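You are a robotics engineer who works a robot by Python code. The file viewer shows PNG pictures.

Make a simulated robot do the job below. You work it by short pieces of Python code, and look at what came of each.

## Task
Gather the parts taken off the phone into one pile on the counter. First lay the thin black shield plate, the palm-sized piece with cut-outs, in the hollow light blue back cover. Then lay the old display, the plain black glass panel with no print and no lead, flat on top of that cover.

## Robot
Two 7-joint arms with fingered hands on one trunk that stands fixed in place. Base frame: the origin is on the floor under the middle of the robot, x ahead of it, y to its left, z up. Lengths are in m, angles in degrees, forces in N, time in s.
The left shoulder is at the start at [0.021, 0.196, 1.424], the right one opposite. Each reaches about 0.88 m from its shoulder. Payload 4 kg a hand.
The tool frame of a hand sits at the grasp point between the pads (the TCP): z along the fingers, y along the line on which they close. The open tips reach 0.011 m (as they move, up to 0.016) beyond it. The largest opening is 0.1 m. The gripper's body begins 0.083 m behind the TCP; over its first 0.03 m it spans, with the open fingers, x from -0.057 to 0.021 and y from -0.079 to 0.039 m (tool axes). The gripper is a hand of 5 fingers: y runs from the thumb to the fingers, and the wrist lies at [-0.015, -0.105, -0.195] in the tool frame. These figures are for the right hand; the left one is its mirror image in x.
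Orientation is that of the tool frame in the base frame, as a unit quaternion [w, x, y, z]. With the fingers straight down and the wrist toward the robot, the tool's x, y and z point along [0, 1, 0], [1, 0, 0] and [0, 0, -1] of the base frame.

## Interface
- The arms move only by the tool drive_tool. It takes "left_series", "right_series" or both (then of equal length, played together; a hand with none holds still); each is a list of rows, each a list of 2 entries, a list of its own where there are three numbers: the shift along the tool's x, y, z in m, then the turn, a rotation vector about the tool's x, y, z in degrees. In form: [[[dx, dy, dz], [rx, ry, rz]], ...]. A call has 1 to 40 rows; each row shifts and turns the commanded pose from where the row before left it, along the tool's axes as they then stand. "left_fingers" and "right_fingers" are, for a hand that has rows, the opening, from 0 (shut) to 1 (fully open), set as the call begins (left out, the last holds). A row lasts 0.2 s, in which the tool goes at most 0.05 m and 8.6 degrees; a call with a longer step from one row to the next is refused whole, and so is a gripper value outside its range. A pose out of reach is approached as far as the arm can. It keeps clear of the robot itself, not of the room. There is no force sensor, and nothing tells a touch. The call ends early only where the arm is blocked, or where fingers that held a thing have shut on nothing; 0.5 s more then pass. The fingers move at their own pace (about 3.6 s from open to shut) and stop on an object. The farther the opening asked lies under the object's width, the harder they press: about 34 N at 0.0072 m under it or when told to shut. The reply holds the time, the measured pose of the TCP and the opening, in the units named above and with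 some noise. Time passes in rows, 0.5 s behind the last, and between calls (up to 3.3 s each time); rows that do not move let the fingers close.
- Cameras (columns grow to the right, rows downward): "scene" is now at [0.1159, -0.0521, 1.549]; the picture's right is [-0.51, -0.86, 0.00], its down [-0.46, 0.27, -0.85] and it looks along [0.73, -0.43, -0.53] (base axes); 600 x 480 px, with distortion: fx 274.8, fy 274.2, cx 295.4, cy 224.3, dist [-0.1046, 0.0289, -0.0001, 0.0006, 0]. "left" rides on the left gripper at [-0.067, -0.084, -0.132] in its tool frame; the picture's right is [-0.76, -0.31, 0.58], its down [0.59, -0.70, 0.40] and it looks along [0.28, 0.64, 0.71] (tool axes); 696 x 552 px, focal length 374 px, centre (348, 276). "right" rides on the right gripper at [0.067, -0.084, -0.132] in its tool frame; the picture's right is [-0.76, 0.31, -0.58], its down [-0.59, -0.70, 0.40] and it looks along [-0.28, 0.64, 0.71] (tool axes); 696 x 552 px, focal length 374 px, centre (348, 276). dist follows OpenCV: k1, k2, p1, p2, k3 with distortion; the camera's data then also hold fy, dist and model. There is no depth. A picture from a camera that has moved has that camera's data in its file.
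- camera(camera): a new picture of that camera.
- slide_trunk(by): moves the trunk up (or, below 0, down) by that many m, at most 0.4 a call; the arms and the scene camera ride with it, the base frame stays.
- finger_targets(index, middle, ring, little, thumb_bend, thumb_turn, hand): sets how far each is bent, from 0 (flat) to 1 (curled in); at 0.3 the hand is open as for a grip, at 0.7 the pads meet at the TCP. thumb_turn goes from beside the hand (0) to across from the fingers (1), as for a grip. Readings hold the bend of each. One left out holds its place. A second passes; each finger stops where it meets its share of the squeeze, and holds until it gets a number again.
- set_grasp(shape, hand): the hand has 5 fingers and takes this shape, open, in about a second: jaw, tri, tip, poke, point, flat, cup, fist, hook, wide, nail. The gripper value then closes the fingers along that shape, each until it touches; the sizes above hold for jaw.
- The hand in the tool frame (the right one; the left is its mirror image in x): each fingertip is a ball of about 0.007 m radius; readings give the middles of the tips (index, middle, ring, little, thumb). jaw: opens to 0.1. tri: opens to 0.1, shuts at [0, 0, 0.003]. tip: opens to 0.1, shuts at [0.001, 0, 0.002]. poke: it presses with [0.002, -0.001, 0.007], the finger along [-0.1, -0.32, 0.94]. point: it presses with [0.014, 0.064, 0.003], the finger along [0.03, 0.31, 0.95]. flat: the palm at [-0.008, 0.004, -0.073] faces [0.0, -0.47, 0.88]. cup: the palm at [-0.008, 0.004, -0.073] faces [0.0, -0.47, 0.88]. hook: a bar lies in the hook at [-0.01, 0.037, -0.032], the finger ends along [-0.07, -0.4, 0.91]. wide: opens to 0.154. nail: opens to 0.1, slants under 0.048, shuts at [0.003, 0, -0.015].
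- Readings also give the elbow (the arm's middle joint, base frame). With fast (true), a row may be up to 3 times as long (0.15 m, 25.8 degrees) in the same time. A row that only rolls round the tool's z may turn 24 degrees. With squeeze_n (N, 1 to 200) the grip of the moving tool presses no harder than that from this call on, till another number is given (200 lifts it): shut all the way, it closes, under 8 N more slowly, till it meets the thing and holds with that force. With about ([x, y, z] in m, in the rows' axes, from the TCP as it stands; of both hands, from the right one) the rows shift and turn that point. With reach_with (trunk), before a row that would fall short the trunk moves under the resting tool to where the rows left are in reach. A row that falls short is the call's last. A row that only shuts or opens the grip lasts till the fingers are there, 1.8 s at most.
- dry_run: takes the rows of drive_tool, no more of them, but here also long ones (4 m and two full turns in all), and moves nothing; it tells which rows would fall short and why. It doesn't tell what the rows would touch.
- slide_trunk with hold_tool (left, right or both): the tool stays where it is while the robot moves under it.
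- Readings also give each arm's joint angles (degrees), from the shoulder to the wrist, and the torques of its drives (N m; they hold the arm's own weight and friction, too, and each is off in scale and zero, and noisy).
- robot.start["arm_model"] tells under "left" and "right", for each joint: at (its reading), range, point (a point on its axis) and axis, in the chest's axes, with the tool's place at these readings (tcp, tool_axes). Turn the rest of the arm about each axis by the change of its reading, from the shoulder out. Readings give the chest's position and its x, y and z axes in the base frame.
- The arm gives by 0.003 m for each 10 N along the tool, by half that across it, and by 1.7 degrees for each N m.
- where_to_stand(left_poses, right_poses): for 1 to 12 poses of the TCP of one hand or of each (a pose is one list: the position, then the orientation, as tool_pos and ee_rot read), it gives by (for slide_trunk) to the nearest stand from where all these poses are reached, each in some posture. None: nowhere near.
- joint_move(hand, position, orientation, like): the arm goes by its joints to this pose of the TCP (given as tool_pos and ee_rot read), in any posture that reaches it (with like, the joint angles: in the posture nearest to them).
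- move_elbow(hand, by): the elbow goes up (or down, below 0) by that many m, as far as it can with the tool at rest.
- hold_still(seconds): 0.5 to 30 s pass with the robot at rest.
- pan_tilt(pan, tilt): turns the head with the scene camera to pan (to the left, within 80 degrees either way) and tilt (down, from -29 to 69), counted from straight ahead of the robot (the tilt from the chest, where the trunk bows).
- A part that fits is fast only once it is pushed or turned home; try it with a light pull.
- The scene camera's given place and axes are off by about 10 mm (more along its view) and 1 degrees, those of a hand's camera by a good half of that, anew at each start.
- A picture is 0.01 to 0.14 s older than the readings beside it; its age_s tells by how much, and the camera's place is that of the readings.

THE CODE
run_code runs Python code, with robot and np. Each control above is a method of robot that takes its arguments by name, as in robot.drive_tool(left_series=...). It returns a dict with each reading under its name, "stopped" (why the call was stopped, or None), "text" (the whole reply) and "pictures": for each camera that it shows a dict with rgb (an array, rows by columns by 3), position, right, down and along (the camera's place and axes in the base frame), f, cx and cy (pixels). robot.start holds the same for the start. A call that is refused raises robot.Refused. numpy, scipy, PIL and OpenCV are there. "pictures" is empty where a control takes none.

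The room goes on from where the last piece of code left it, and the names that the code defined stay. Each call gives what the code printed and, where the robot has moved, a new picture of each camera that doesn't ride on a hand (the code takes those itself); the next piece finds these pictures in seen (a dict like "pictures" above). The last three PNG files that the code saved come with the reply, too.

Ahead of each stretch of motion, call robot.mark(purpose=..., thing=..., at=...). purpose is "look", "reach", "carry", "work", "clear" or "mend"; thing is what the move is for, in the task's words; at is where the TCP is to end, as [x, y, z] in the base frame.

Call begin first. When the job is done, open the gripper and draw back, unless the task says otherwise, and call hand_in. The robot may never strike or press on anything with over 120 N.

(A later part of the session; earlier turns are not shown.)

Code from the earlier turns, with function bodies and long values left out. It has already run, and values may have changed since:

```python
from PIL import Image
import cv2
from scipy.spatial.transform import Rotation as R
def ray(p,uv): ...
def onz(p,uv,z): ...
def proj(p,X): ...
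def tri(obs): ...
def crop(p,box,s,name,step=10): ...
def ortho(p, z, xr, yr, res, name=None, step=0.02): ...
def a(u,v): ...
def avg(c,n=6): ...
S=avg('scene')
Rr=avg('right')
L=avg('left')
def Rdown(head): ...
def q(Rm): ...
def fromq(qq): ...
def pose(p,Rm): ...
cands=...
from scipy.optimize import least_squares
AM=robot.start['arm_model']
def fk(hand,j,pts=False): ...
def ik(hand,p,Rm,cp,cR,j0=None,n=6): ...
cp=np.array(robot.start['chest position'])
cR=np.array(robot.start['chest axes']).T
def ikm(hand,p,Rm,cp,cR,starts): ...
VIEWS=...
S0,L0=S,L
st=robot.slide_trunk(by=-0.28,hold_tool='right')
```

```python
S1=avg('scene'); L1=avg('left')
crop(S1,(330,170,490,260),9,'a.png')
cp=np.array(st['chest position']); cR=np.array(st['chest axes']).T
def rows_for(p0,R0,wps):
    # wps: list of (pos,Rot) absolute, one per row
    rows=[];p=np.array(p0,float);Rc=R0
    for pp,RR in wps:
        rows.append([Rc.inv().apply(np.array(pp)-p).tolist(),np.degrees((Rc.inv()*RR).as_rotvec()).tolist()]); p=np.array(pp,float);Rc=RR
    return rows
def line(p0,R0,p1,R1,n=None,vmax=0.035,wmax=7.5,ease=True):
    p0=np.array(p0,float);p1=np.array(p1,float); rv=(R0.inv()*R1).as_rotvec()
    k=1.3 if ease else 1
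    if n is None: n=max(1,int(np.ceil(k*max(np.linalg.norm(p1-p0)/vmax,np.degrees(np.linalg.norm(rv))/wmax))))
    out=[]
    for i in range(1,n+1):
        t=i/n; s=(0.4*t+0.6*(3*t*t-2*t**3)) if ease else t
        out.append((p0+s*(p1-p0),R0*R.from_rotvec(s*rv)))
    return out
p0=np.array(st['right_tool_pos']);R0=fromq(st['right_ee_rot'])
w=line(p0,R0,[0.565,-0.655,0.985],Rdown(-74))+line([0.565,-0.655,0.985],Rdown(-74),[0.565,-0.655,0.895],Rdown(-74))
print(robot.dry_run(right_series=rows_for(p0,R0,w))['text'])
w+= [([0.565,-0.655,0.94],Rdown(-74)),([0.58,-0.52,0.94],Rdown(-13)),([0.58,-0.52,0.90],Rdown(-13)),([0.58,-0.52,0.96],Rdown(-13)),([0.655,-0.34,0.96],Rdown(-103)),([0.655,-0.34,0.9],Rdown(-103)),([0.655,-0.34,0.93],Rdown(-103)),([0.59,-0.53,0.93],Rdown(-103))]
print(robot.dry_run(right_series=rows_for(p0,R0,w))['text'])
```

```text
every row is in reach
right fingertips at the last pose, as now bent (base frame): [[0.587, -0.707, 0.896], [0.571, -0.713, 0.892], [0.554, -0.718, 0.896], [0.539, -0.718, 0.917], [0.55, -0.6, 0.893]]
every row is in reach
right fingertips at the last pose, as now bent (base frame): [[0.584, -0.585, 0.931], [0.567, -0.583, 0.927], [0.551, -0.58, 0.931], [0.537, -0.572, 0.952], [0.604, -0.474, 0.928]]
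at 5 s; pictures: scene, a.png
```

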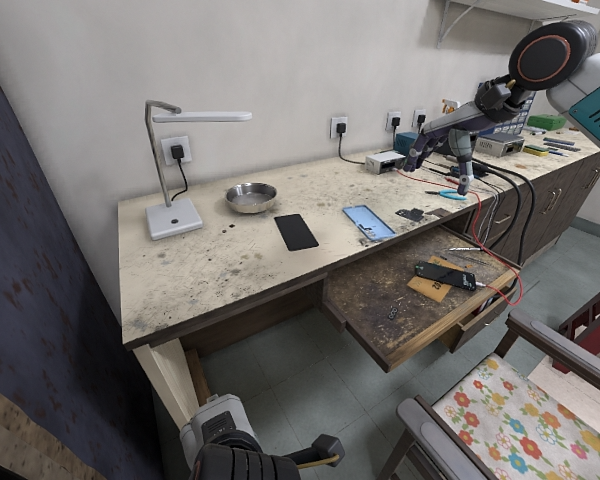

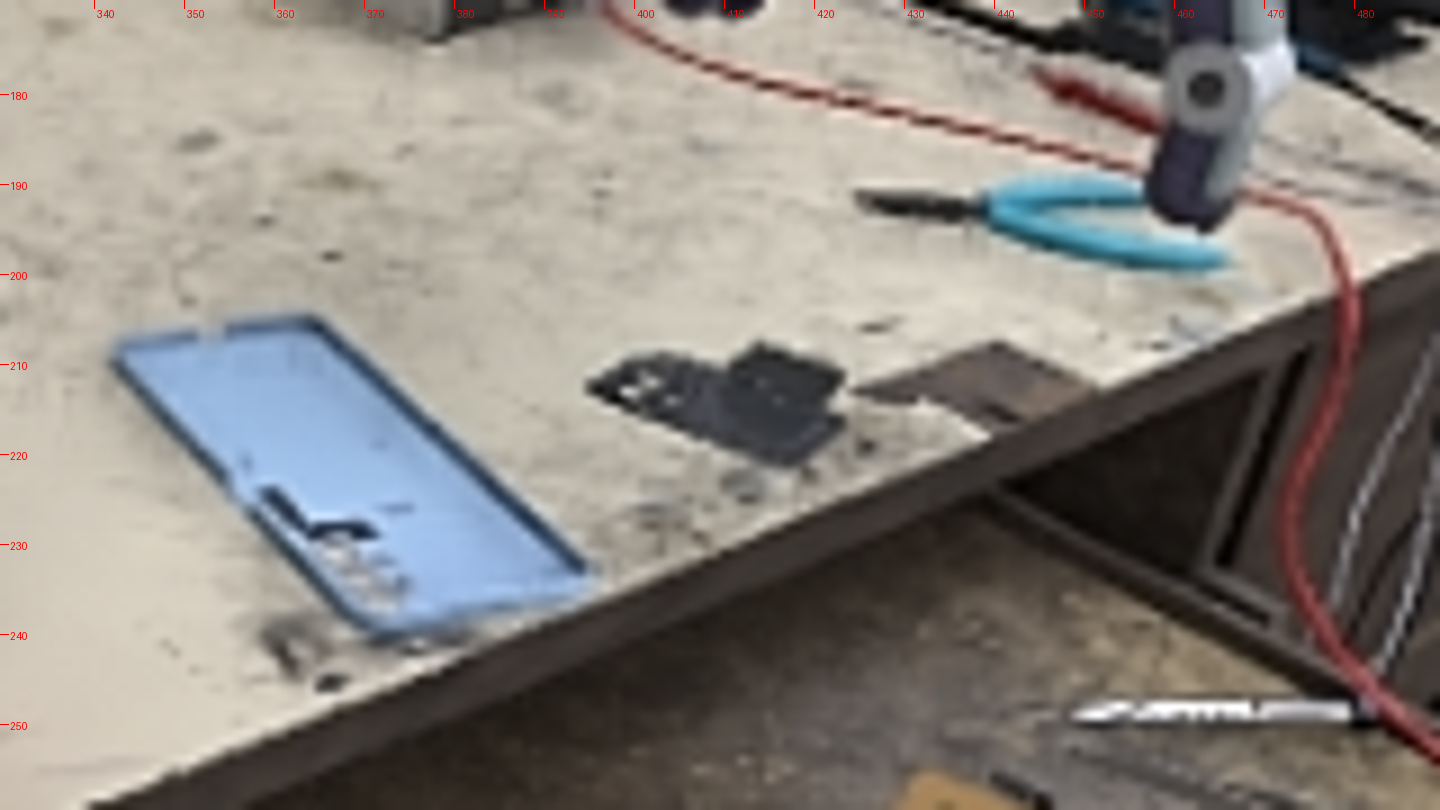

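```python
def show(s):
    print({k:s[k] for k in ['stopped','time_s','right_tool_pos','right_ee_rot','right_finger_gap','right_bend','right_fingertips','right_joint angles','right_joint torques','right_elbow','chest position']})
CMD=[np.array(st['right_tool_pos']),fromq(st['right_ee_rot'])]
LOG=[]
def run(w,fingers=None,**kw):
    global st,CMD
    a=dict(right_series=rows_for(CMD[0],CMD[1],w)); 
    if fingers is not None: a['right_fingers']=fingers
    st=robot.drive_tool(**a,**kw); CMD=[np.array(w[-1][0],float),w[-1][1]]; LOG.append(st); show(st); return st
def go(p,Rm=None,fingers=None,n=None,vmax=0.035,**kw):
    return run(line(CMD[0],CMD[1],p,CMD[1] if Rm is None else Rm,n=n,vmax=vmax),fingers,**kw)
def view(name='r.png'):
    p=avg('right',5); v=dict(p=p,pos=np.array(st['right_tool_pos']),rot=fromq(st['right_ee_rot']),tips=np.array(st['right_fingertips'])); VIEWS.append(v); Image.fromarray(p['rgb']).resize((1392,1104),Image.BICUBIC).save(name); return p
robot.mark(purpose='reach',thing='shield plate',at=[0.575,-0.635,0.965])
st=robot.set_grasp(shape='nail',hand='right'); show(st)
go([0.575,-0.635,0.965],Rdown(-74),fingers=0.55)
V1=view()
```

```text
{'stopped': None, 'time_s': 5.5, 'right_tool_pos': [0.4141, -0.4926, 1.094], 'right_ee_rot': [0.0, 0.707, 0.707, 0.0], 'right_finger_gap': 0.0998, 'right_bend': [0.3, 0.89, 0.91, 0.91, 0.29, 0.98], 'right_fingertips': [[0.0006, 0.0554, -0.0007], [-0.0086, -0.0107, -0.0309], [-0.0238, -0.0148, -0.0358], [-0.0353, -0.0124, -0.0397], [-0.0004, -0.0585, 0.0031]], 'right_joint angles': [-25.1, 81.2, 63.7, 109.1, 85.5, -87.3, 11.3], 'right_joint torques': [6.75, 13.1, 6.63, 0.45, -0.14, 0.67, -0.03], 'right_elbow': [0.0447, -0.5402, 1.112], 'chest position': [0.0289, 0.0, 1.1442]}
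{'stopped': None, 'time_s': 8.7, 'right_tool_pos': [0.5767, -0.6338, 0.9652], 'right_ee_rot': [0.0, 0.99, 0.141, 0.001], 'right_finger_gap': 0.0552, 'right_bend': [0.54, 0.91, 0.94, 0.96, 0.38, 1.0], 'right_fingertips': [[0.0005, 0.0342, -0.0093], [-0.0083, -0.0123, -0.0321], [-0.0231, -0.0175, -0.041], [-0.0332, -0.0151, -0.0486], [0.0002, -0.0352, -0.0085]], 'right_joint angles': [-55.4, 119.8, 42.9, 63.7, 75.1, -67.9, 80.3], 'right_joint torques': [17.07, 6.99, 5.4, -2.46, -0.75, 0.13, 0.01], 'right_elbow': [0.2218, -0.4855, 1.2145], 'chest position': [0.0288, 0.0, 1.1439]}
at 9 s; pictures: scene, r.png
```

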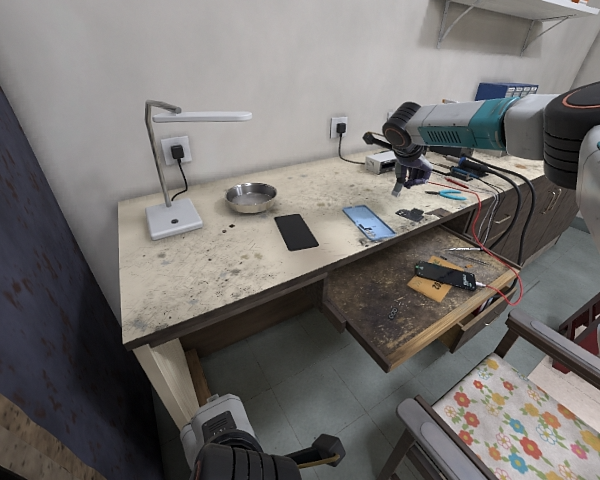

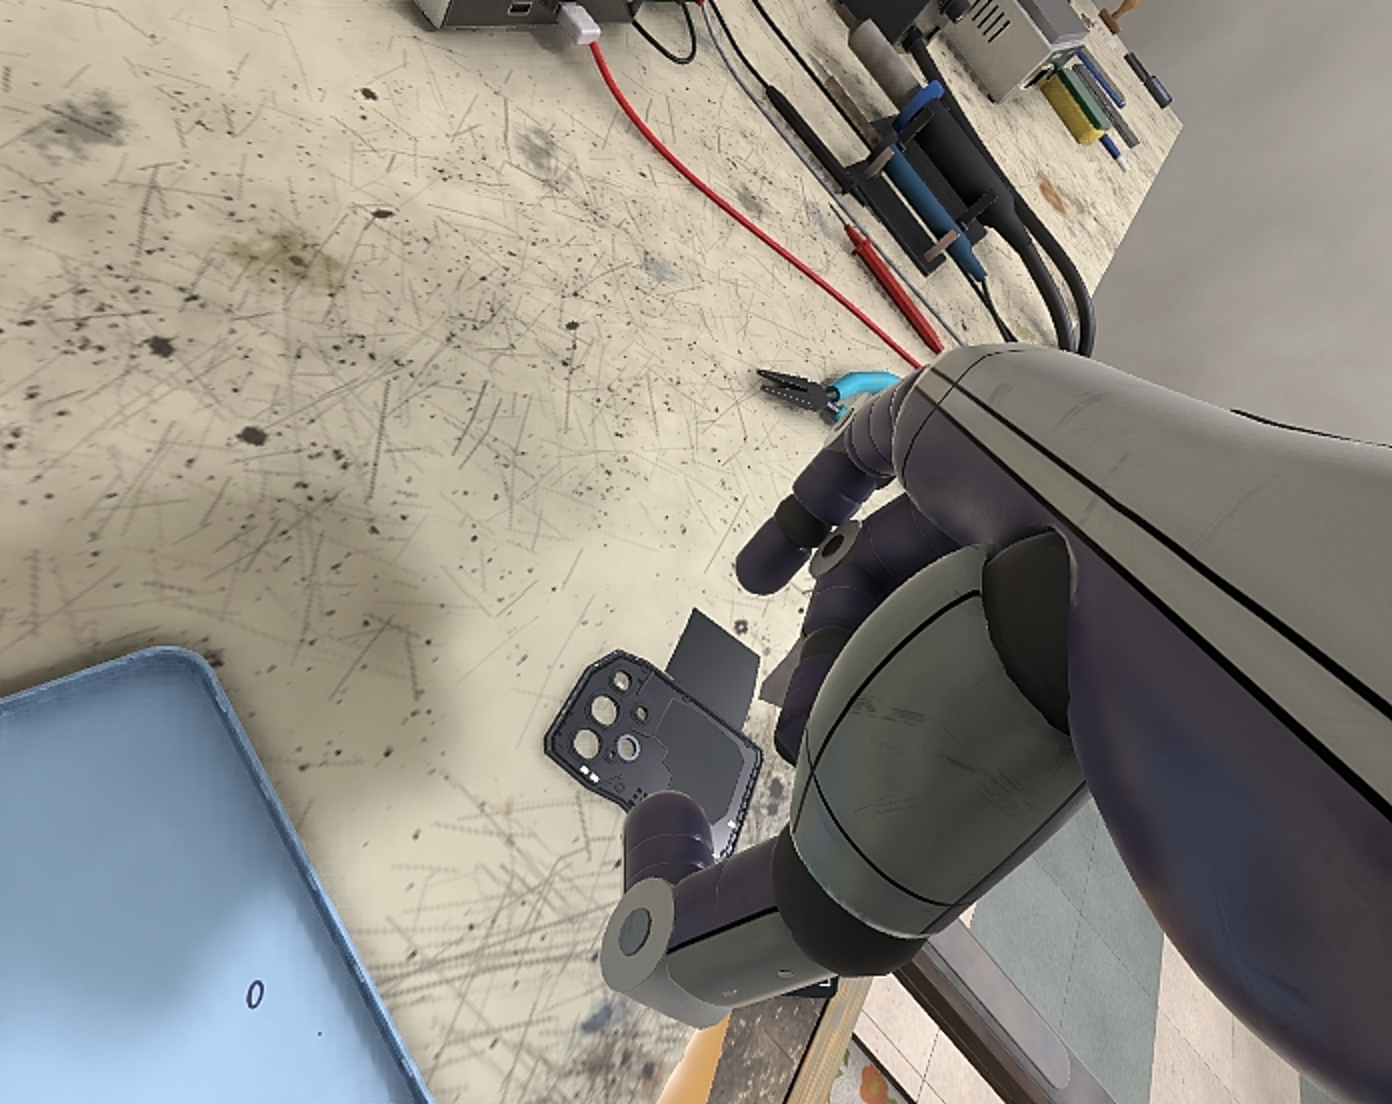

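```python
crop(V1,(255,255,415,455),7,'a.png')
ortho(V1,0.890,(0.45,0.85),(-0.90,-0.44),0.0004,'b.png')
ortho(Rr,0.890,(0.45,0.85),(-0.90,-0.44),0.0004,'c.png')
```

```text
at 9 s; pictures: a.png, b.png, c.png
```

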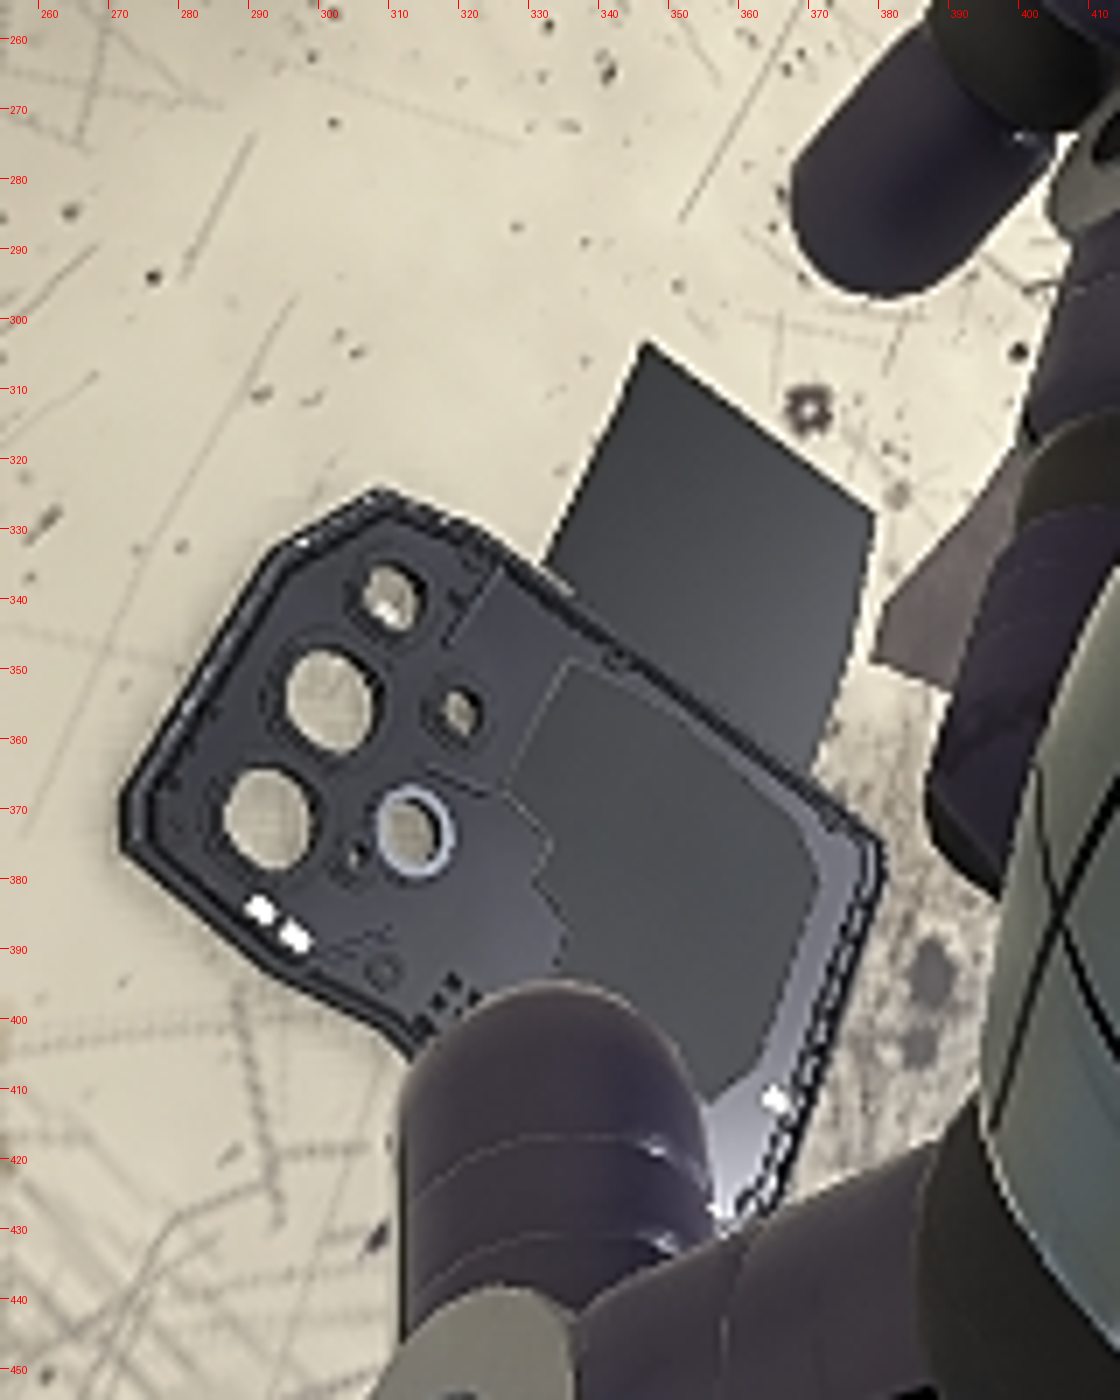

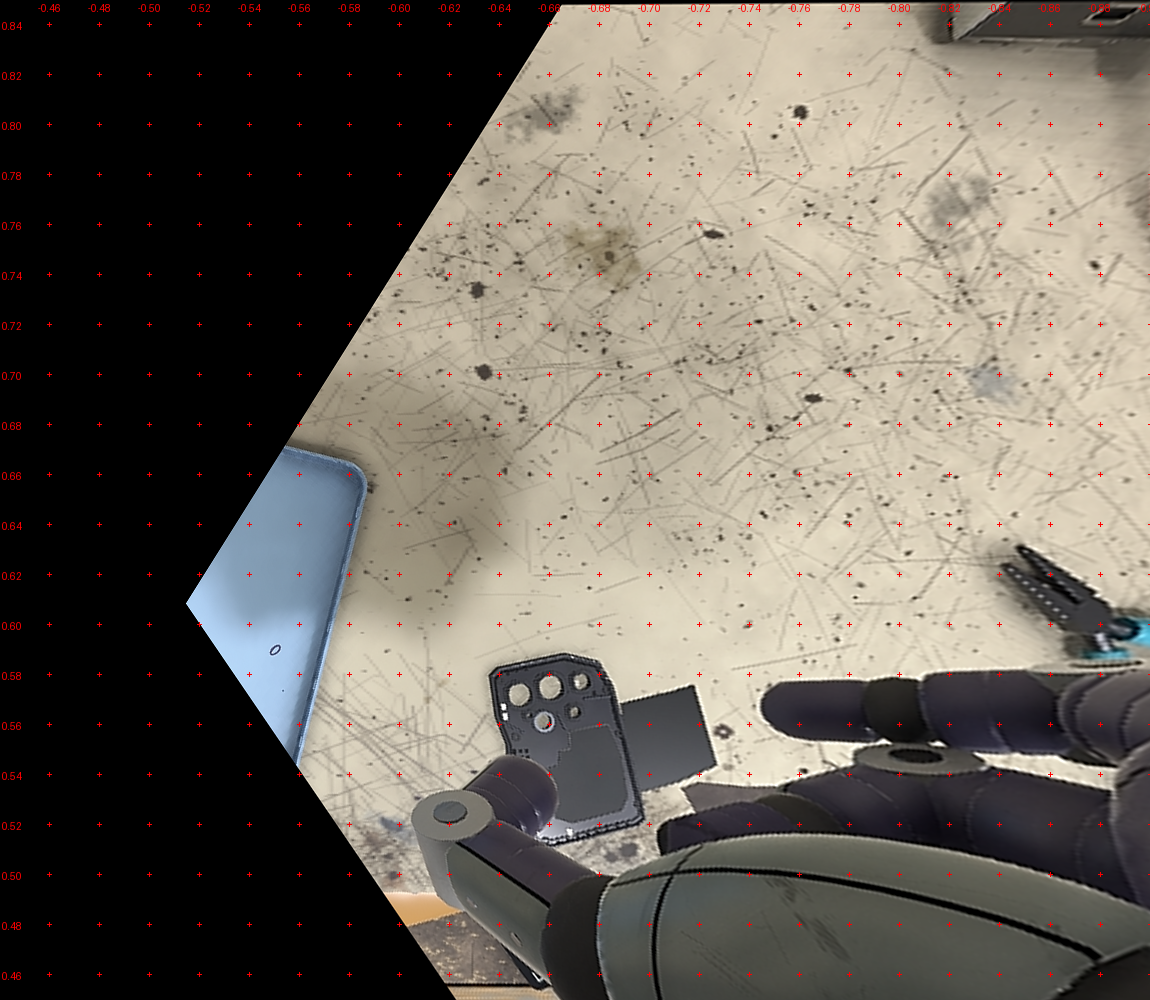

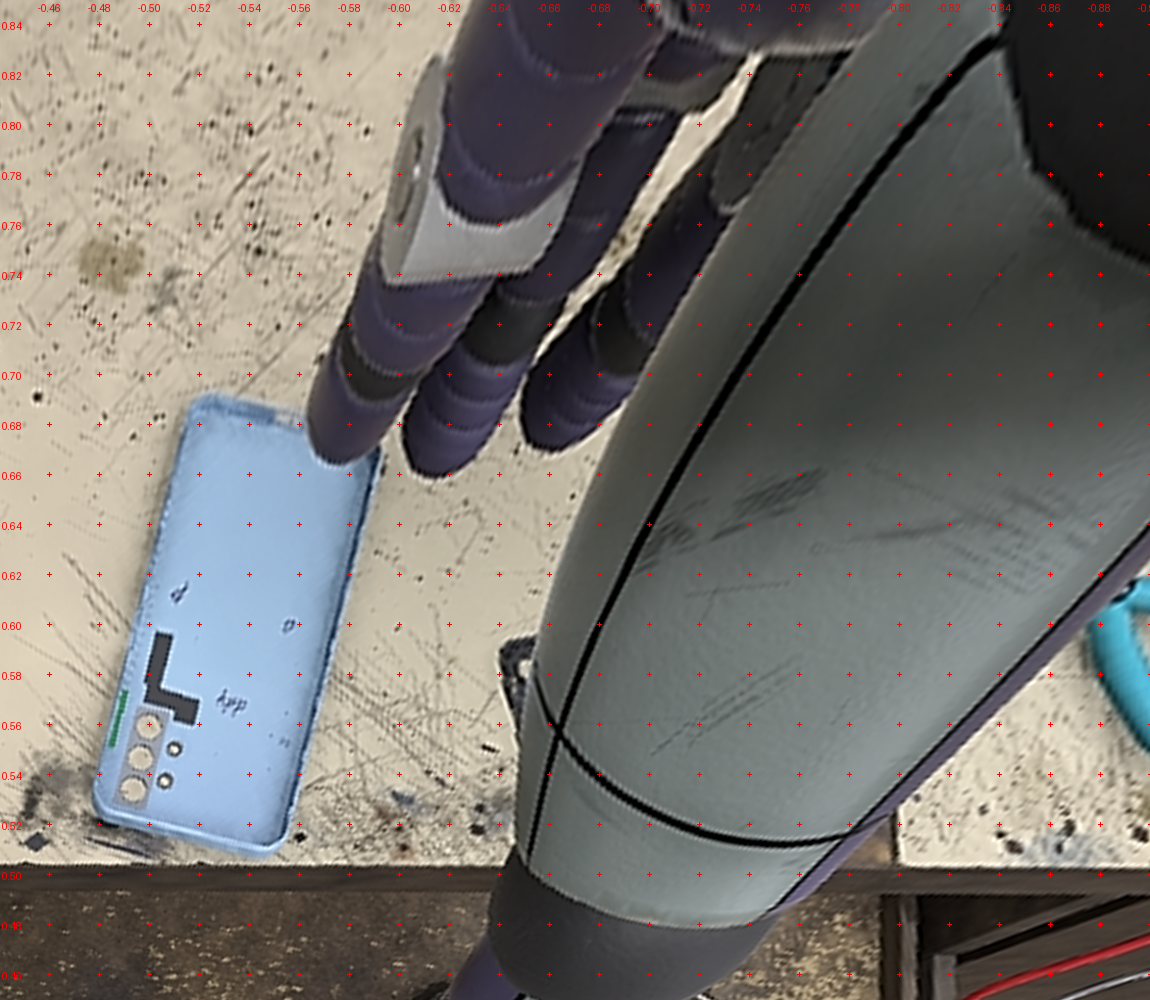

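```python
S2=avg('scene')
CAL={'scene':np.zeros(6),'left':np.zeros(6),'right':np.zeros(6)}; ZC=0.892
def corr(p,c,d=None):
    d=CAL[c] if d is None else d
    A=np.stack([p['right'],p['down'],p['along']],1); U,_,Vt=np.linalg.svd(A); A=U@Vt
    o=dict(p); o['position']=np.array(p['position'])+A@d[:3]; B=A@R.from_rotvec(d[3:]).as_matrix()
    o['right'],o['down'],o['along']=B.T; return o
def pm(shape,polys):
    m=np.ones(shape[:2],np.uint8)
    for po in polys: cv2.fillPoly(m,[np.array(po,np.int32)],0)
    return m
IM={}
IM['R0']=dict(p=Rr,c='right',m=pm(Rr['rgb'].shape,[[(355,245),(400,205),(470,168),(696,200),(696,552),(550,552),(545,390),(400,490),(340,535),(265,510),(275,460),(355,415),(382,350),(415,310),(355,275)],[(500,380),(696,380),(696,552),(520,500)]]))
IM['R1']=dict(p=V1,c='right',m=pm(V1['rgb'].shape,[[(362,280),(410,205),(370,180),(290,60),(200,20),(200,0),(696,0),(696,552),(330,552),(335,510),(295,480),(305,400),(340,390),(385,415),(385,305)]]))
IM['L0']=dict(p=L0,c='left',m=pm(L0['rgb'].shape,[[(0,220),(200,170),(300,215),(345,260),(300,320),(430,490),(400,552),(0,552)]]))
IM['S0']=dict(p=S0,c='scene',m=pm(S0['rgb'].shape,[[(368,272),(378,248),(415,238),(455,205),(600,240),(600,310),(410,305),(398,265)]]))
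IM['S1']=dict(p=S1,c='scene',m=pm(S1['rgb'].shape,[[(400,172),(420,125),(600,0),(600,150),(475,150),(475,200),(452,200),(445,150),(418,172)]]))
XR=(0.505,0.90);YR=(-0.95,0.1)
def ogray(k,res):
    xs=np.arange(XR[1],XR[0],-res); ys=np.arange(YR[1],YR[0],-res); Y,X=np.meshgrid(ys,xs)
    p=corr(IM[k]['p'],IM[k]['c']); W=np.stack([X.ravel(),Y.ravel(),np.full(X.size,ZC)],1)
    uv=proj(p,W).reshape(X.shape+(2,)).astype(np.float32)
    g=np.log(cv2.cvtColor(p['rgb'],cv2.COLOR_RGB2GRAY).astype(np.float32)+30)
    o=cv2.remap(g,uv[...,0],uv[...,1],cv2.INTER_CUBIC); m=cv2.remap(IM[k]['m'],uv[...,0],uv[...,1],cv2.INTER_NEAREST)
    m=m*(((W-p['position'])@p['along']).reshape(X.shape)>0.02)
    for po in EXCL:
        m=np.ascontiguousarray(m.astype(np.uint8)); cv2.fillPoly(m,[np.array([[(YR[1]-y)/res,(XR[1]-x)/res] for x,y in po],np.int32)],0)
    return o,m
EXCL=[[(0.51,-0.468),(0.695,-0.508),(0.678,-0.60),(0.49,-0.558)],[(0.575,-0.278),(0.755,-0.315),(0.735,-0.405),(0.555,-0.362)],
 [(0.74,-0.15),(0.92,-0.15),(0.92,-0.42),(0.78,-0.38)],[(0.70,0.1),(0.70,-0.13),(0.92,-0.15),(0.92,0.1)],[(0.82,-0.79),(0.92,-0.79),(0.92,-0.96),(0.82,-0.96)],
 [(0.645,-0.82),(0.645,-0.96),(0.53,-0.96),(0.53,-0.86)],[(0.59,-0.628),(0.60,-0.69),(0.575,-0.73),(0.54,-0.735),(0.51,-0.70),(0.505,-0.645)]]
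def match(ka,kb,res=0.0007,s1=1.5,s2=8,hw=22,sr=26,th=0.6,stride=20):
    (A,ma),(B,mb)=ogray(ka,res),ogray(kb,res)
    def bp(A,m):
        m=m.astype(np.float32); G=lambda a,s:cv2.GaussianBlur(a,(0,0),s)
        return (G(A*m,s1)/(G(m,s1)+1e-6)-G(A*m,s2)/(G(m,s2)+1e-6))*m
    A=bp(A,ma);B=bp(B,mb); Bp=np.pad(B,sr); out=[]
    pa,pb=corr(IM[ka]['p'],IM[ka]['c']),corr(IM[kb]['p'],IM[kb]['c'])
    for r in range(A.shape[0]-hw-1,hw,-stride):
        for c in range(hw,A.shape[1]-hw-1,stride):
            if ma[r-hw:r+hw+1,c-hw:c+hw+1].mean()<0.9 or mb[r-hw:r+hw+1,c-hw:c+hw+1].mean()<0.8: continue
            T=A[r-hw:r+hw+1,c-hw:c+hw+1]
            if T.std()<0.006: continue
            M=cv2.matchTemplate(Bp[r-hw:r+hw+1+2*sr,c-hw:c+hw+1+2*sr],T,cv2.TM_CCOEFF_NORMED)
            _,mx,_,(j,i)=cv2.minMaxLoc(M)
            if mx<th or min(i,j)<1 or max(i,j)>2*sr-1: continue
            di=0.5*(M[i-1,j]-M[i+1,j])/(M[i-1,j]-2*mx+M[i+1,j]); dj=0.5*(M[i,j-1]-M[i,j+1])/(M[i,j-1]-2*mx+M[i,j+1])
            Xa=[XR[1]-r*res,YR[1]-c*res,ZC]; Xb=[XR[1]-(r+i+di-sr)*res,YR[1]-(c+j+dj-sr)*res,ZC]
            out.append(np.r_[proj(pa,Xa)[0],proj(pb,Xb)[0]])
    return np.array(out)
def onzs(p,uv,z):
    uv=np.array(uv,float).reshape(-1,2)
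    if 'dist' in p:
        K=np.array([[p['f'],0,p['cx']],[0,p['fy'],p['cy']],[0,0,1]])
        xy=cv2.undistortPointsIter(uv[:,None].copy(),K,np.array(p['dist']),None,None,(3,30,1e-9))[:,0]
    else: xy=(uv-[p['cx'],p['cy']])/p['f']
    d=xy[:,:1]*p['right']+xy[:,1:]*p['down']+p['along']
    return p['position']+d*((z-p['position'][2])/d[:,2])[:,None]
MT={}
def ba(verbose=True):
    global ZC,PV
    keys=list(IM)
    def cams(x):
        cal={'scene':x[0:6],'left':x[6:12],'right':x[12:18]}
        return {k:corr(IM[k]['p'],IM[k]['c'],cal[IM[k]['c']]+x[19+6*i:25+6*i]) for i,k in enumerate(keys)}
    def f(x,det=False):
        C=cams(x); rs=[]
        for (a,b),(m,sg) in MT.items():
            if len(m)==0: continue
            e=(onzs(C[a],m[:,:2],x[18])-onzs(C[b],m[:,2:],x[18]))[:,:2]
            n=np.linalg.norm(e,axis=1)
            if det: print(a,b,len(m),'median mm',round(np.median(n)*1000,2))
            w=np.sqrt(np.log1p((n/sg)**2+1e-12))/(n+1e-9); rs.append((e*w[:,None]).ravel())
        pr=np.r_[[.007,.007,.012],[.012]*3,[.004,.004,.007],[.007]*3,[.004,.004,.007],[.007]*3]
        rs.append(x[:18]/pr); rs.append(x[19:]/np.tile([.0003]*3+[.001]*3,len(keys)))
        return np.concatenate(rs)
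    x0=np.r_[CAL['scene'],CAL['left'],CAL['right'],ZC,np.zeros(6*len(keys))]
    r=least_squares(f,x0,x_scale=0.005,max_nfev=60); x=r.x
    CAL['scene'],CAL['left'],CAL['right'],ZC=x[0:6],x[6:12],x[12:18],x[18]
    PV=cams(x); f(x,True); sd=np.sqrt(np.diag(np.linalg.inv(r.jac.T@r.jac)))
    print(CAL,ZC); print('sd',sd[12:19])
for it in range(2):
    sr=26 if it==0 else 8
    MT[('R1','R0')]=(match('R1','R0',sr=sr,stride=14),0.0006); MT[('R0','L0')]=(match('R0','L0',s1=2,sr=sr,stride=30),0.001)
    for a_ in ['R0','R1','L0']:
        for b_ in ['S0','S1']: MT[(a_,b_)]=(match(a_,b_,res=0.001,s1=3,s2=12,hw=25,sr=sr,th=0.7,stride=25),0.0015)
    MT[('S0','S1')]=(match('S0','S1',res=0.001,s1=2.5,s2=12,hw=25,sr=sr,th=0.7,stride=30),0.0015)
    ba()
```

```text
R1 R0 36 median mm 0.18
R0 L0 53 median mm 0.24
R0 S0 80 median mm 0.54
R0 S1 78 median mm 0.48
R1 S0 38 median mm 0.7
R1 S1 53 median mm 0.93
L0 S0 77 median mm 0.29
L0 S1 79 median mm 0.3
S0 S1 168 median mm 0.42
{'scene': array([-0.0013, -0.004 , -0.0044,  0.009 ,  0.0001, -0.0011]), 'left': array([-0.0006,  0.0002,  0.0012,  0.0148,  0.0059, -0.0078]), 'right': array([ 0.0005,  0.0029,  0.0021,  0.008 , -0.0057,  0.0026])} 0.8988732010715472
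sd [0.002  0.0015 0.0026 0.0025 0.002  0.0031 0.0033]
R1 R0 28 median mm 0.11
R0 L0 52 median mm 0.17
R0 S0 88 median mm 0.44
R0 S1 88 median mm 0.46
R1 S0 34 median mm 0.49
R1 S1 49 median mm 0.52
L0 S0 81 median mm 0.22
L0 S1 81 median mm 0.23
S0 S1 160 median mm 0.37
{'scene': array([-0.0014, -0.0037, -0.0048,  0.0092, -0.0002, -0.0009]), 'left': array([-0.0007,  0.0003,  0.0013,  0.0143,  0.0056, -0.0077]), 'right': array([ 0.0004,  0.0027,  0.0018,  0.0076, -0.006 ,  0.0023])} 0.8985930950625092
sd [0.002  0.0015 0.0026 0.0025 0.002  0.003  0.0033]
at 9 s; pictures: none, as the robot has not moved
```

```python
from PIL import ImageDraw
def tipsover(v,box,s,name,p=None):
    p=corr(v['p'],'right') if p is None else p
    crop(p,box,s,name); im=Image.open(name); d=ImageDraw.Draw(im)
    W=v['pos']+v['rot'].apply(v['tips'])
    for X in W:
        n=X-p['position']; n/=np.linalg.norm(n); e1=np.cross(n,[0,0,1.]); e1/=np.linalg.norm(e1); e2=np.cross(n,e1)
        t=np.linspace(0,2*np.pi,40); uv=proj(p,X+0.007*(np.outer(np.cos(t),e1)+np.outer(np.sin(t),e2)))
        d.line([tuple((u-box[:2]+.5)*s) for u in uv],fill=(0,255,0))
    im.save(name)
tipsover(VIEWS[1],(255,240,435,520),4,'a.png'); tipsover(VIEWS[0],(255,240,435,520),4,'b.png')
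im=Image.new('RGB',(1440,1120)); im.paste(Image.open('a.png'),(0,0)); im.paste(Image.open('b.png'),(720,0)); im.save('a.png')
ortho(PV['R1'],ZC+0.002,(0.50,0.61),(-0.74,-0.61),0.0001,'b.png',0.01)
ortho(PV['R0'],ZC+0.007,(0.48,0.70),(-0.62,-0.44),0.0002,'c.png',0.01)
```

```text
at 9 s; pictures: a.png, b.png, c.png
```

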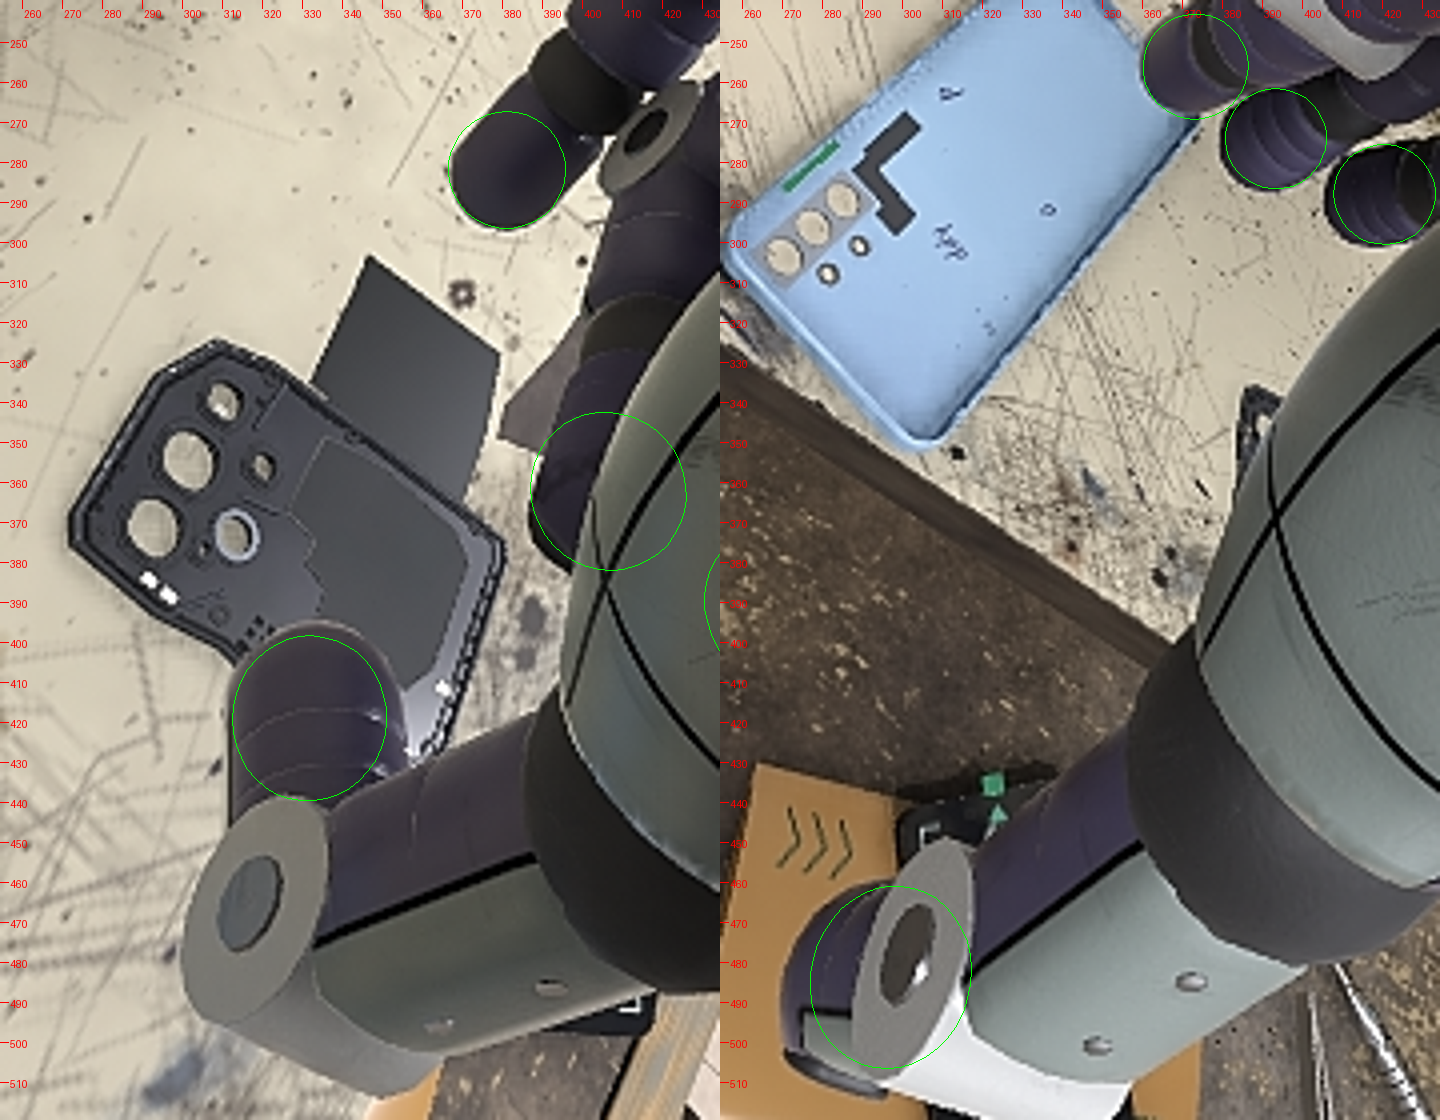

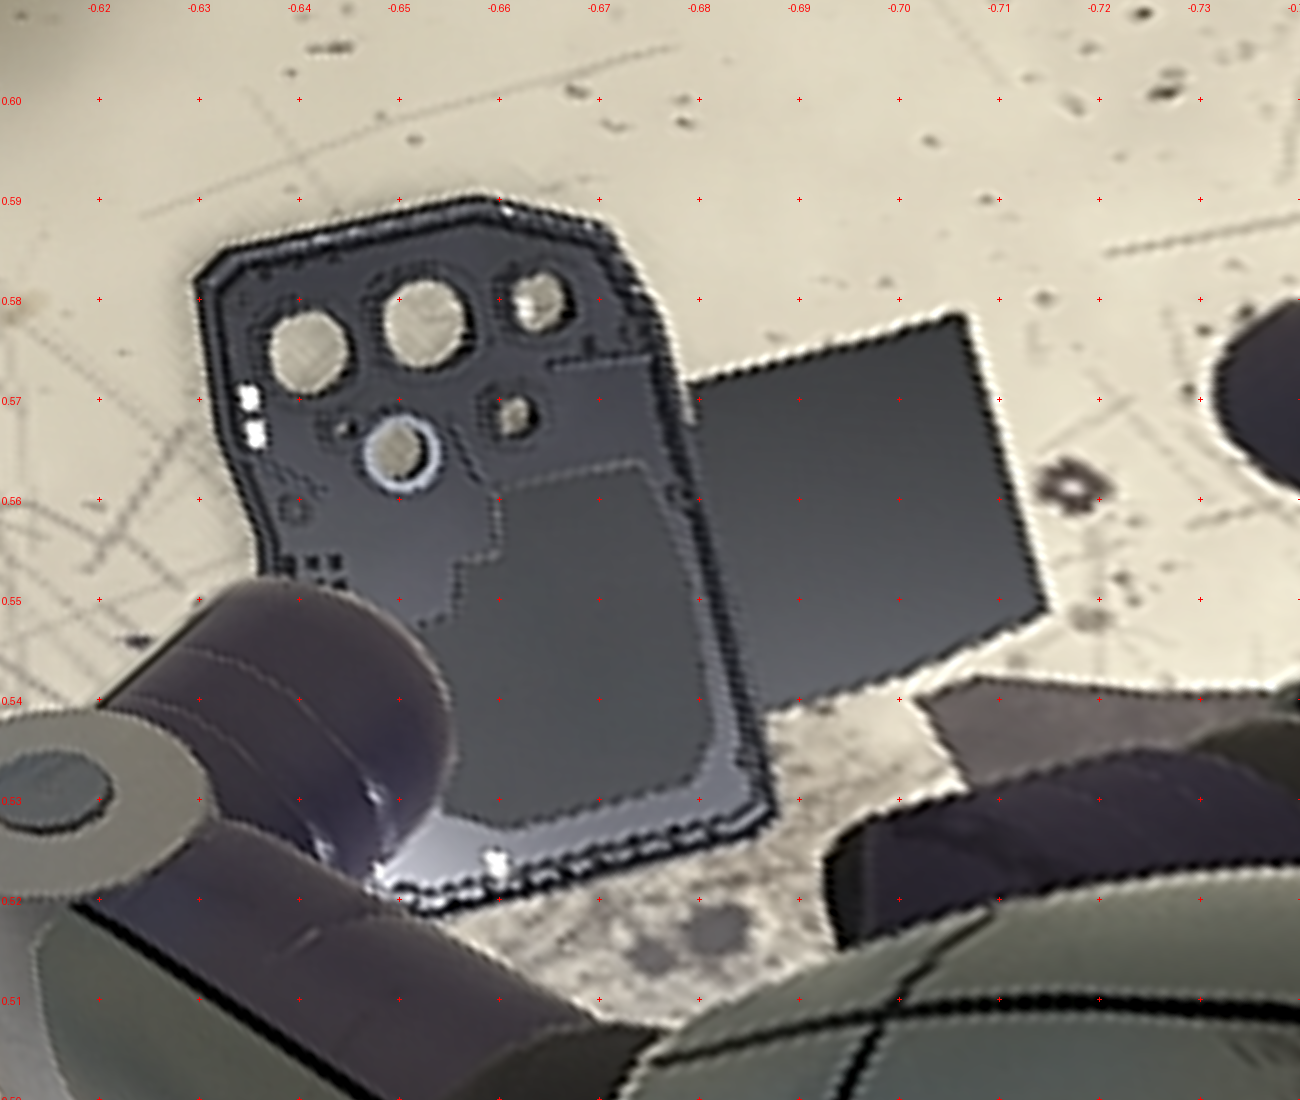

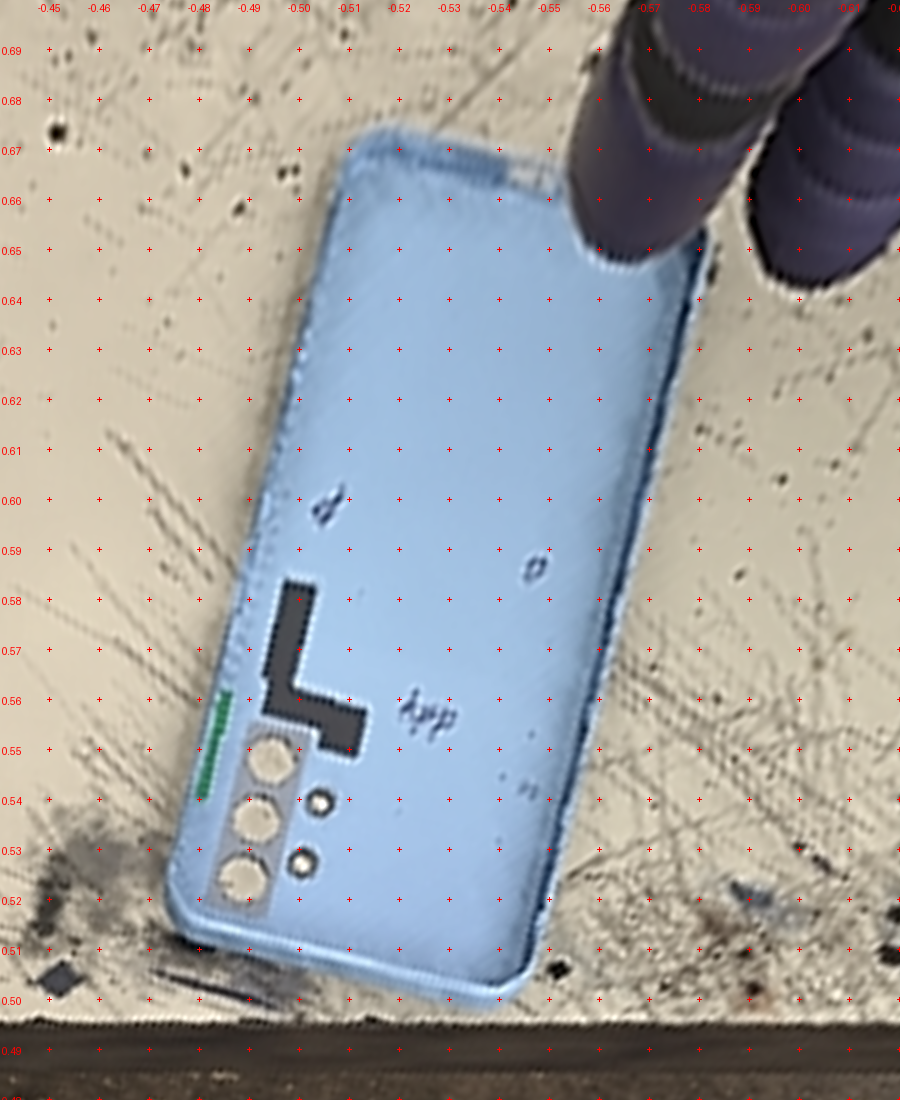

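```python
robot.mark(purpose='reach',thing='shield plate',at=[0.573,-0.654,0.899])
OFF=np.array(st['right_tool_pos'])-CMD[0]; print(OFF)
CMD[0]=np.array(st['right_tool_pos']); 
go([0.573,-0.654,0.912],Rdown(-77.2),fingers=0.48,vmax=0.02)
V2=view()
tipsover(VIEWS[-1],(275,240,475,480),5,'a.png')
```

```text
[0.0017 0.0012 0.0002]
{'stopped': None, 'time_s': 10.6, 'right_tool_pos': [0.5718, -0.6587, 0.913], 'right_ee_rot': [-0.001, 0.994, 0.113, -0.001], 'right_finger_gap': 0.0477, 'right_bend': [0.59, 0.91, 0.94, 0.96, 0.41, 1.0], 'right_fingertips': [[0.0015, 0.0307, -0.0145], [-0.0083, -0.0123, -0.0321], [-0.0231, -0.0175, -0.041], [-0.0334, -0.0159, -0.0493], [0.001, -0.0318, -0.0126]], 'right_joint angles': [-59.7, 123.1, 34.3, 57.9, 81.8, -59.6, 83.1], 'right_joint torques': [17.47, 6.2, 4.33, -3.6, -0.64, 0.06, -0.07], 'right_elbow': [0.241, -0.4731, 1.2031], 'chest position': [0.028, -0.0003, 1.1429]}
at 11 s; pictures: scene, r.png, a.png
```

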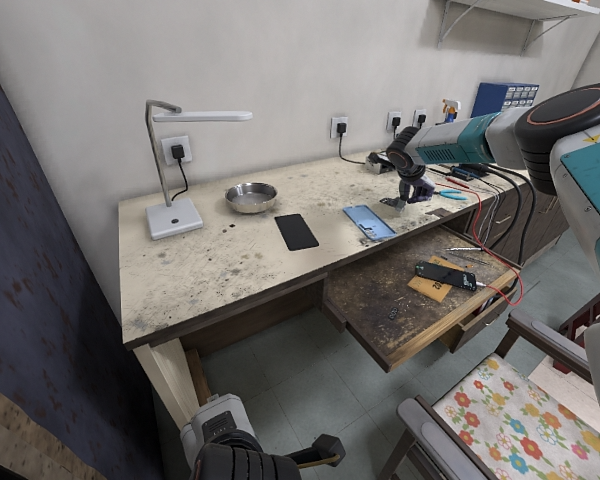

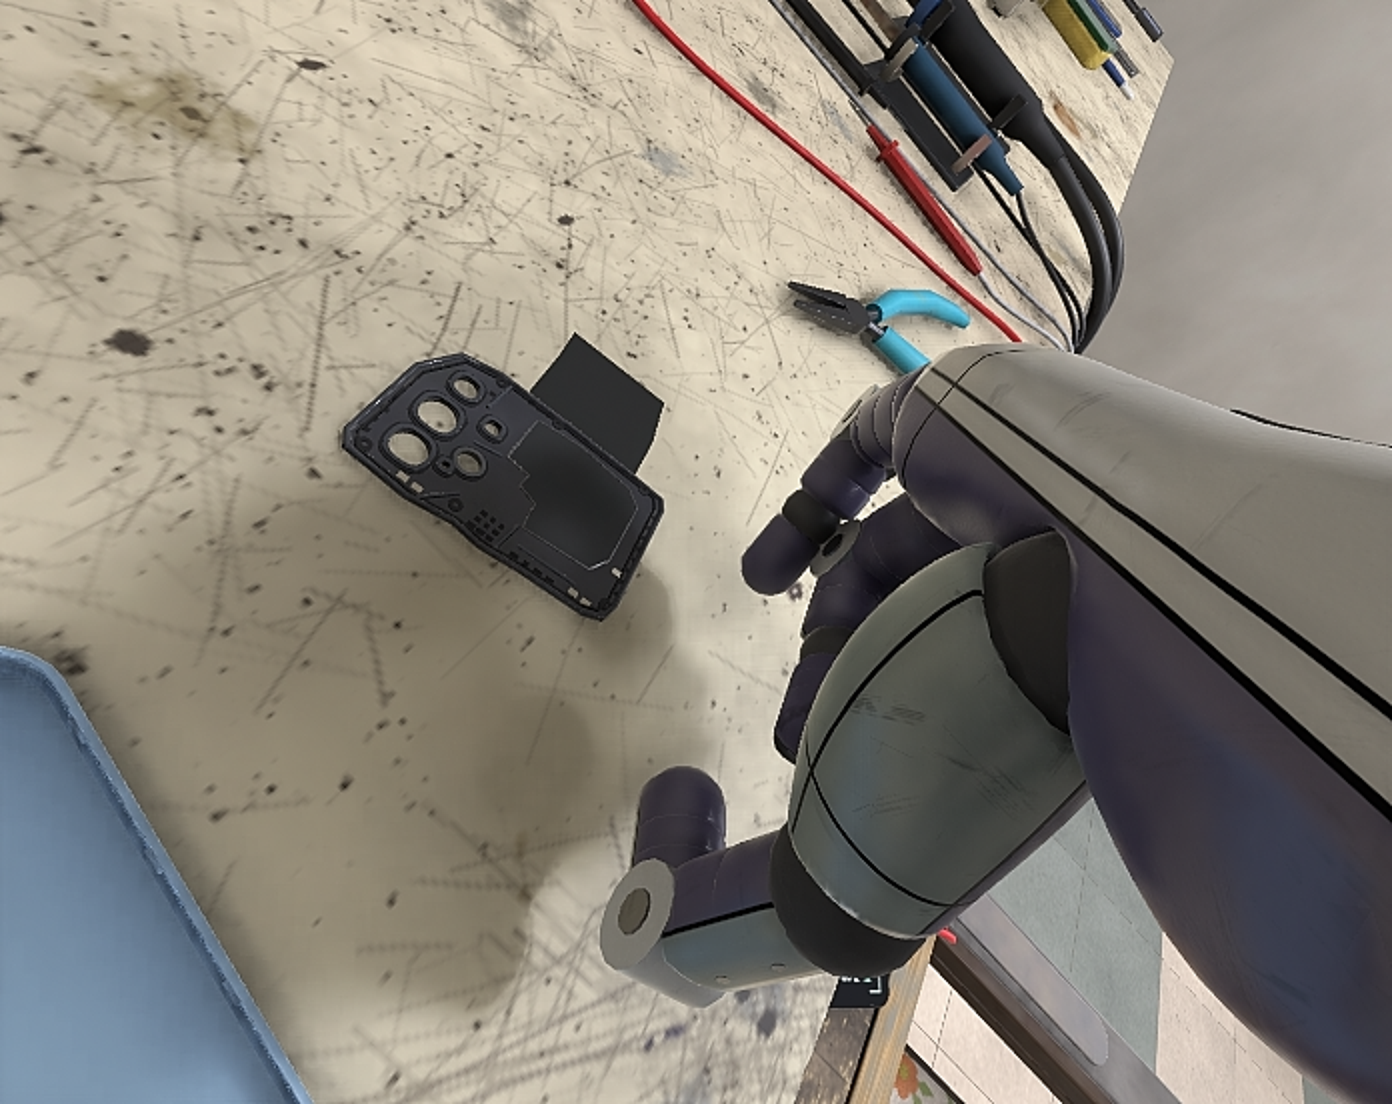

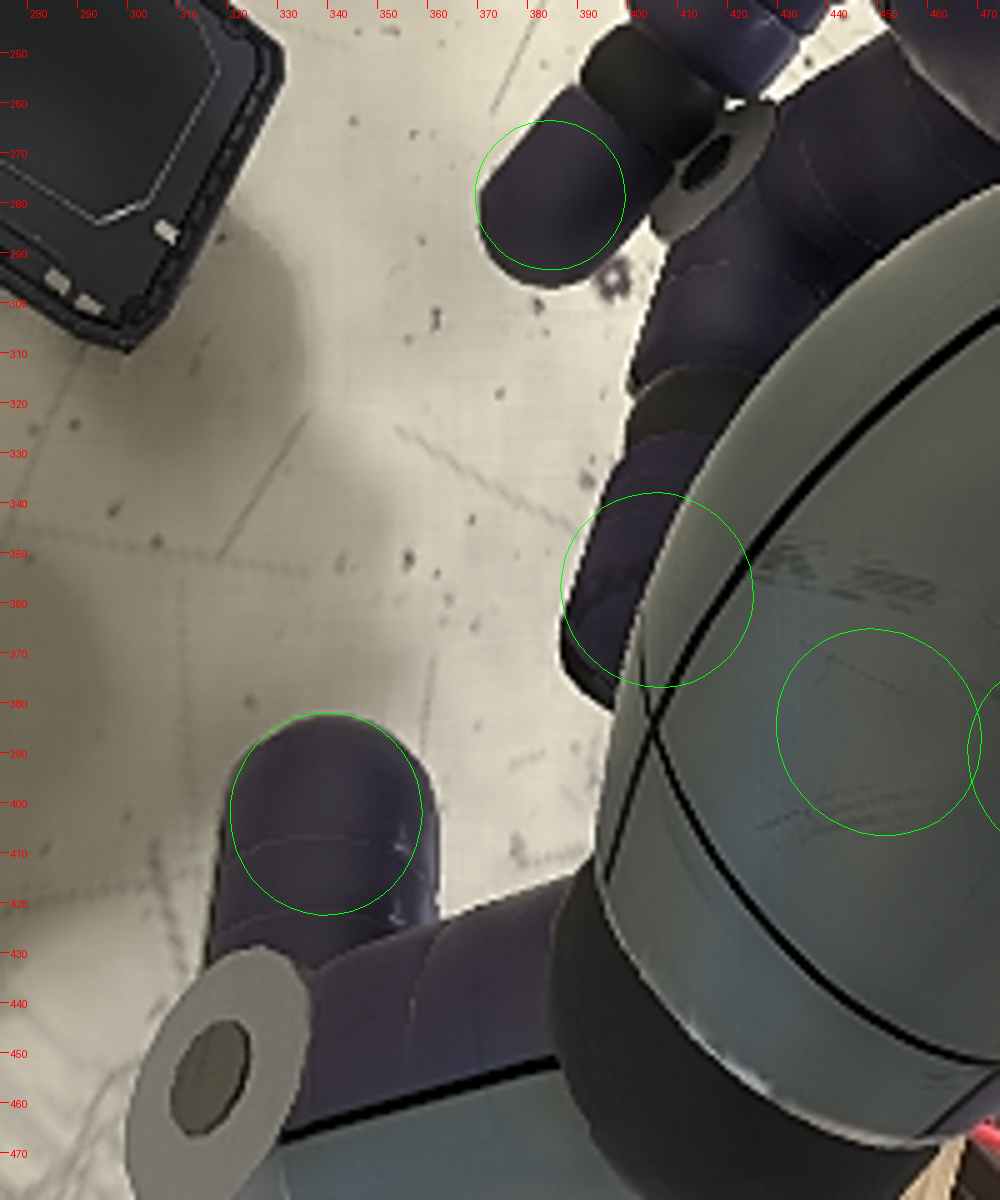

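```python
V2b=avg('right',3); S3=avg('scene',4)
def toolpose(p,ref=VIEWS[0]):
    def M(p):
        A=np.stack([p['right'],p['down'],p['along']],1); U,_,Vt=np.linalg.svd(A); return U@Vt
    Rt=ref['rot'].as_matrix(); Rc=Rt.T@M(ref['p']); tc=Rt.T@(ref['p']['position']-ref['pos'])
    Rn=M(p)@Rc.T; return p['position']-Rn@tc,R.from_matrix(Rn)
for p in [V1,V2,V2b]:
    a_,b_=toolpose(p); print(a_,np.round(q(b_),4),p['position'],p['age_s'])
r=robot.camera(camera='right'); print({k:v for k,v in r.items() if k!='pictures'})
crop(S3,(330,150,470,250),10,'a.png')
ortho(corr(V2b,'right'),ZC+0.002,(0.48,0.76),(-0.85,-0.55),0.0003,'b.png',0.02)
ortho(corr(S3,'scene'),ZC+0.002,(0.48,0.76),(-0.85,-0.55),0.0003,'c.png',0.02)
```

```text
[ 0.5762 -0.6361  0.965 ] [0.0007 0.9897 0.1431 0.0006] [ 0.6162 -0.5344  1.0971] 0.037
[ 0.5703 -0.6591  0.9133] [-0.0008  0.9934  0.1143 -0.0018] [ 0.6168 -0.5602  1.0455] 0.049
[ 0.5703 -0.6591  0.9133] [-0.0008  0.9934  0.1143 -0.0018] [ 0.6168 -0.5602  1.0455] 0.049
{'stopped': None, 'text': 'taken', 'taken': ''}
at 11 s; pictures: a.png, b.png, c.png
```

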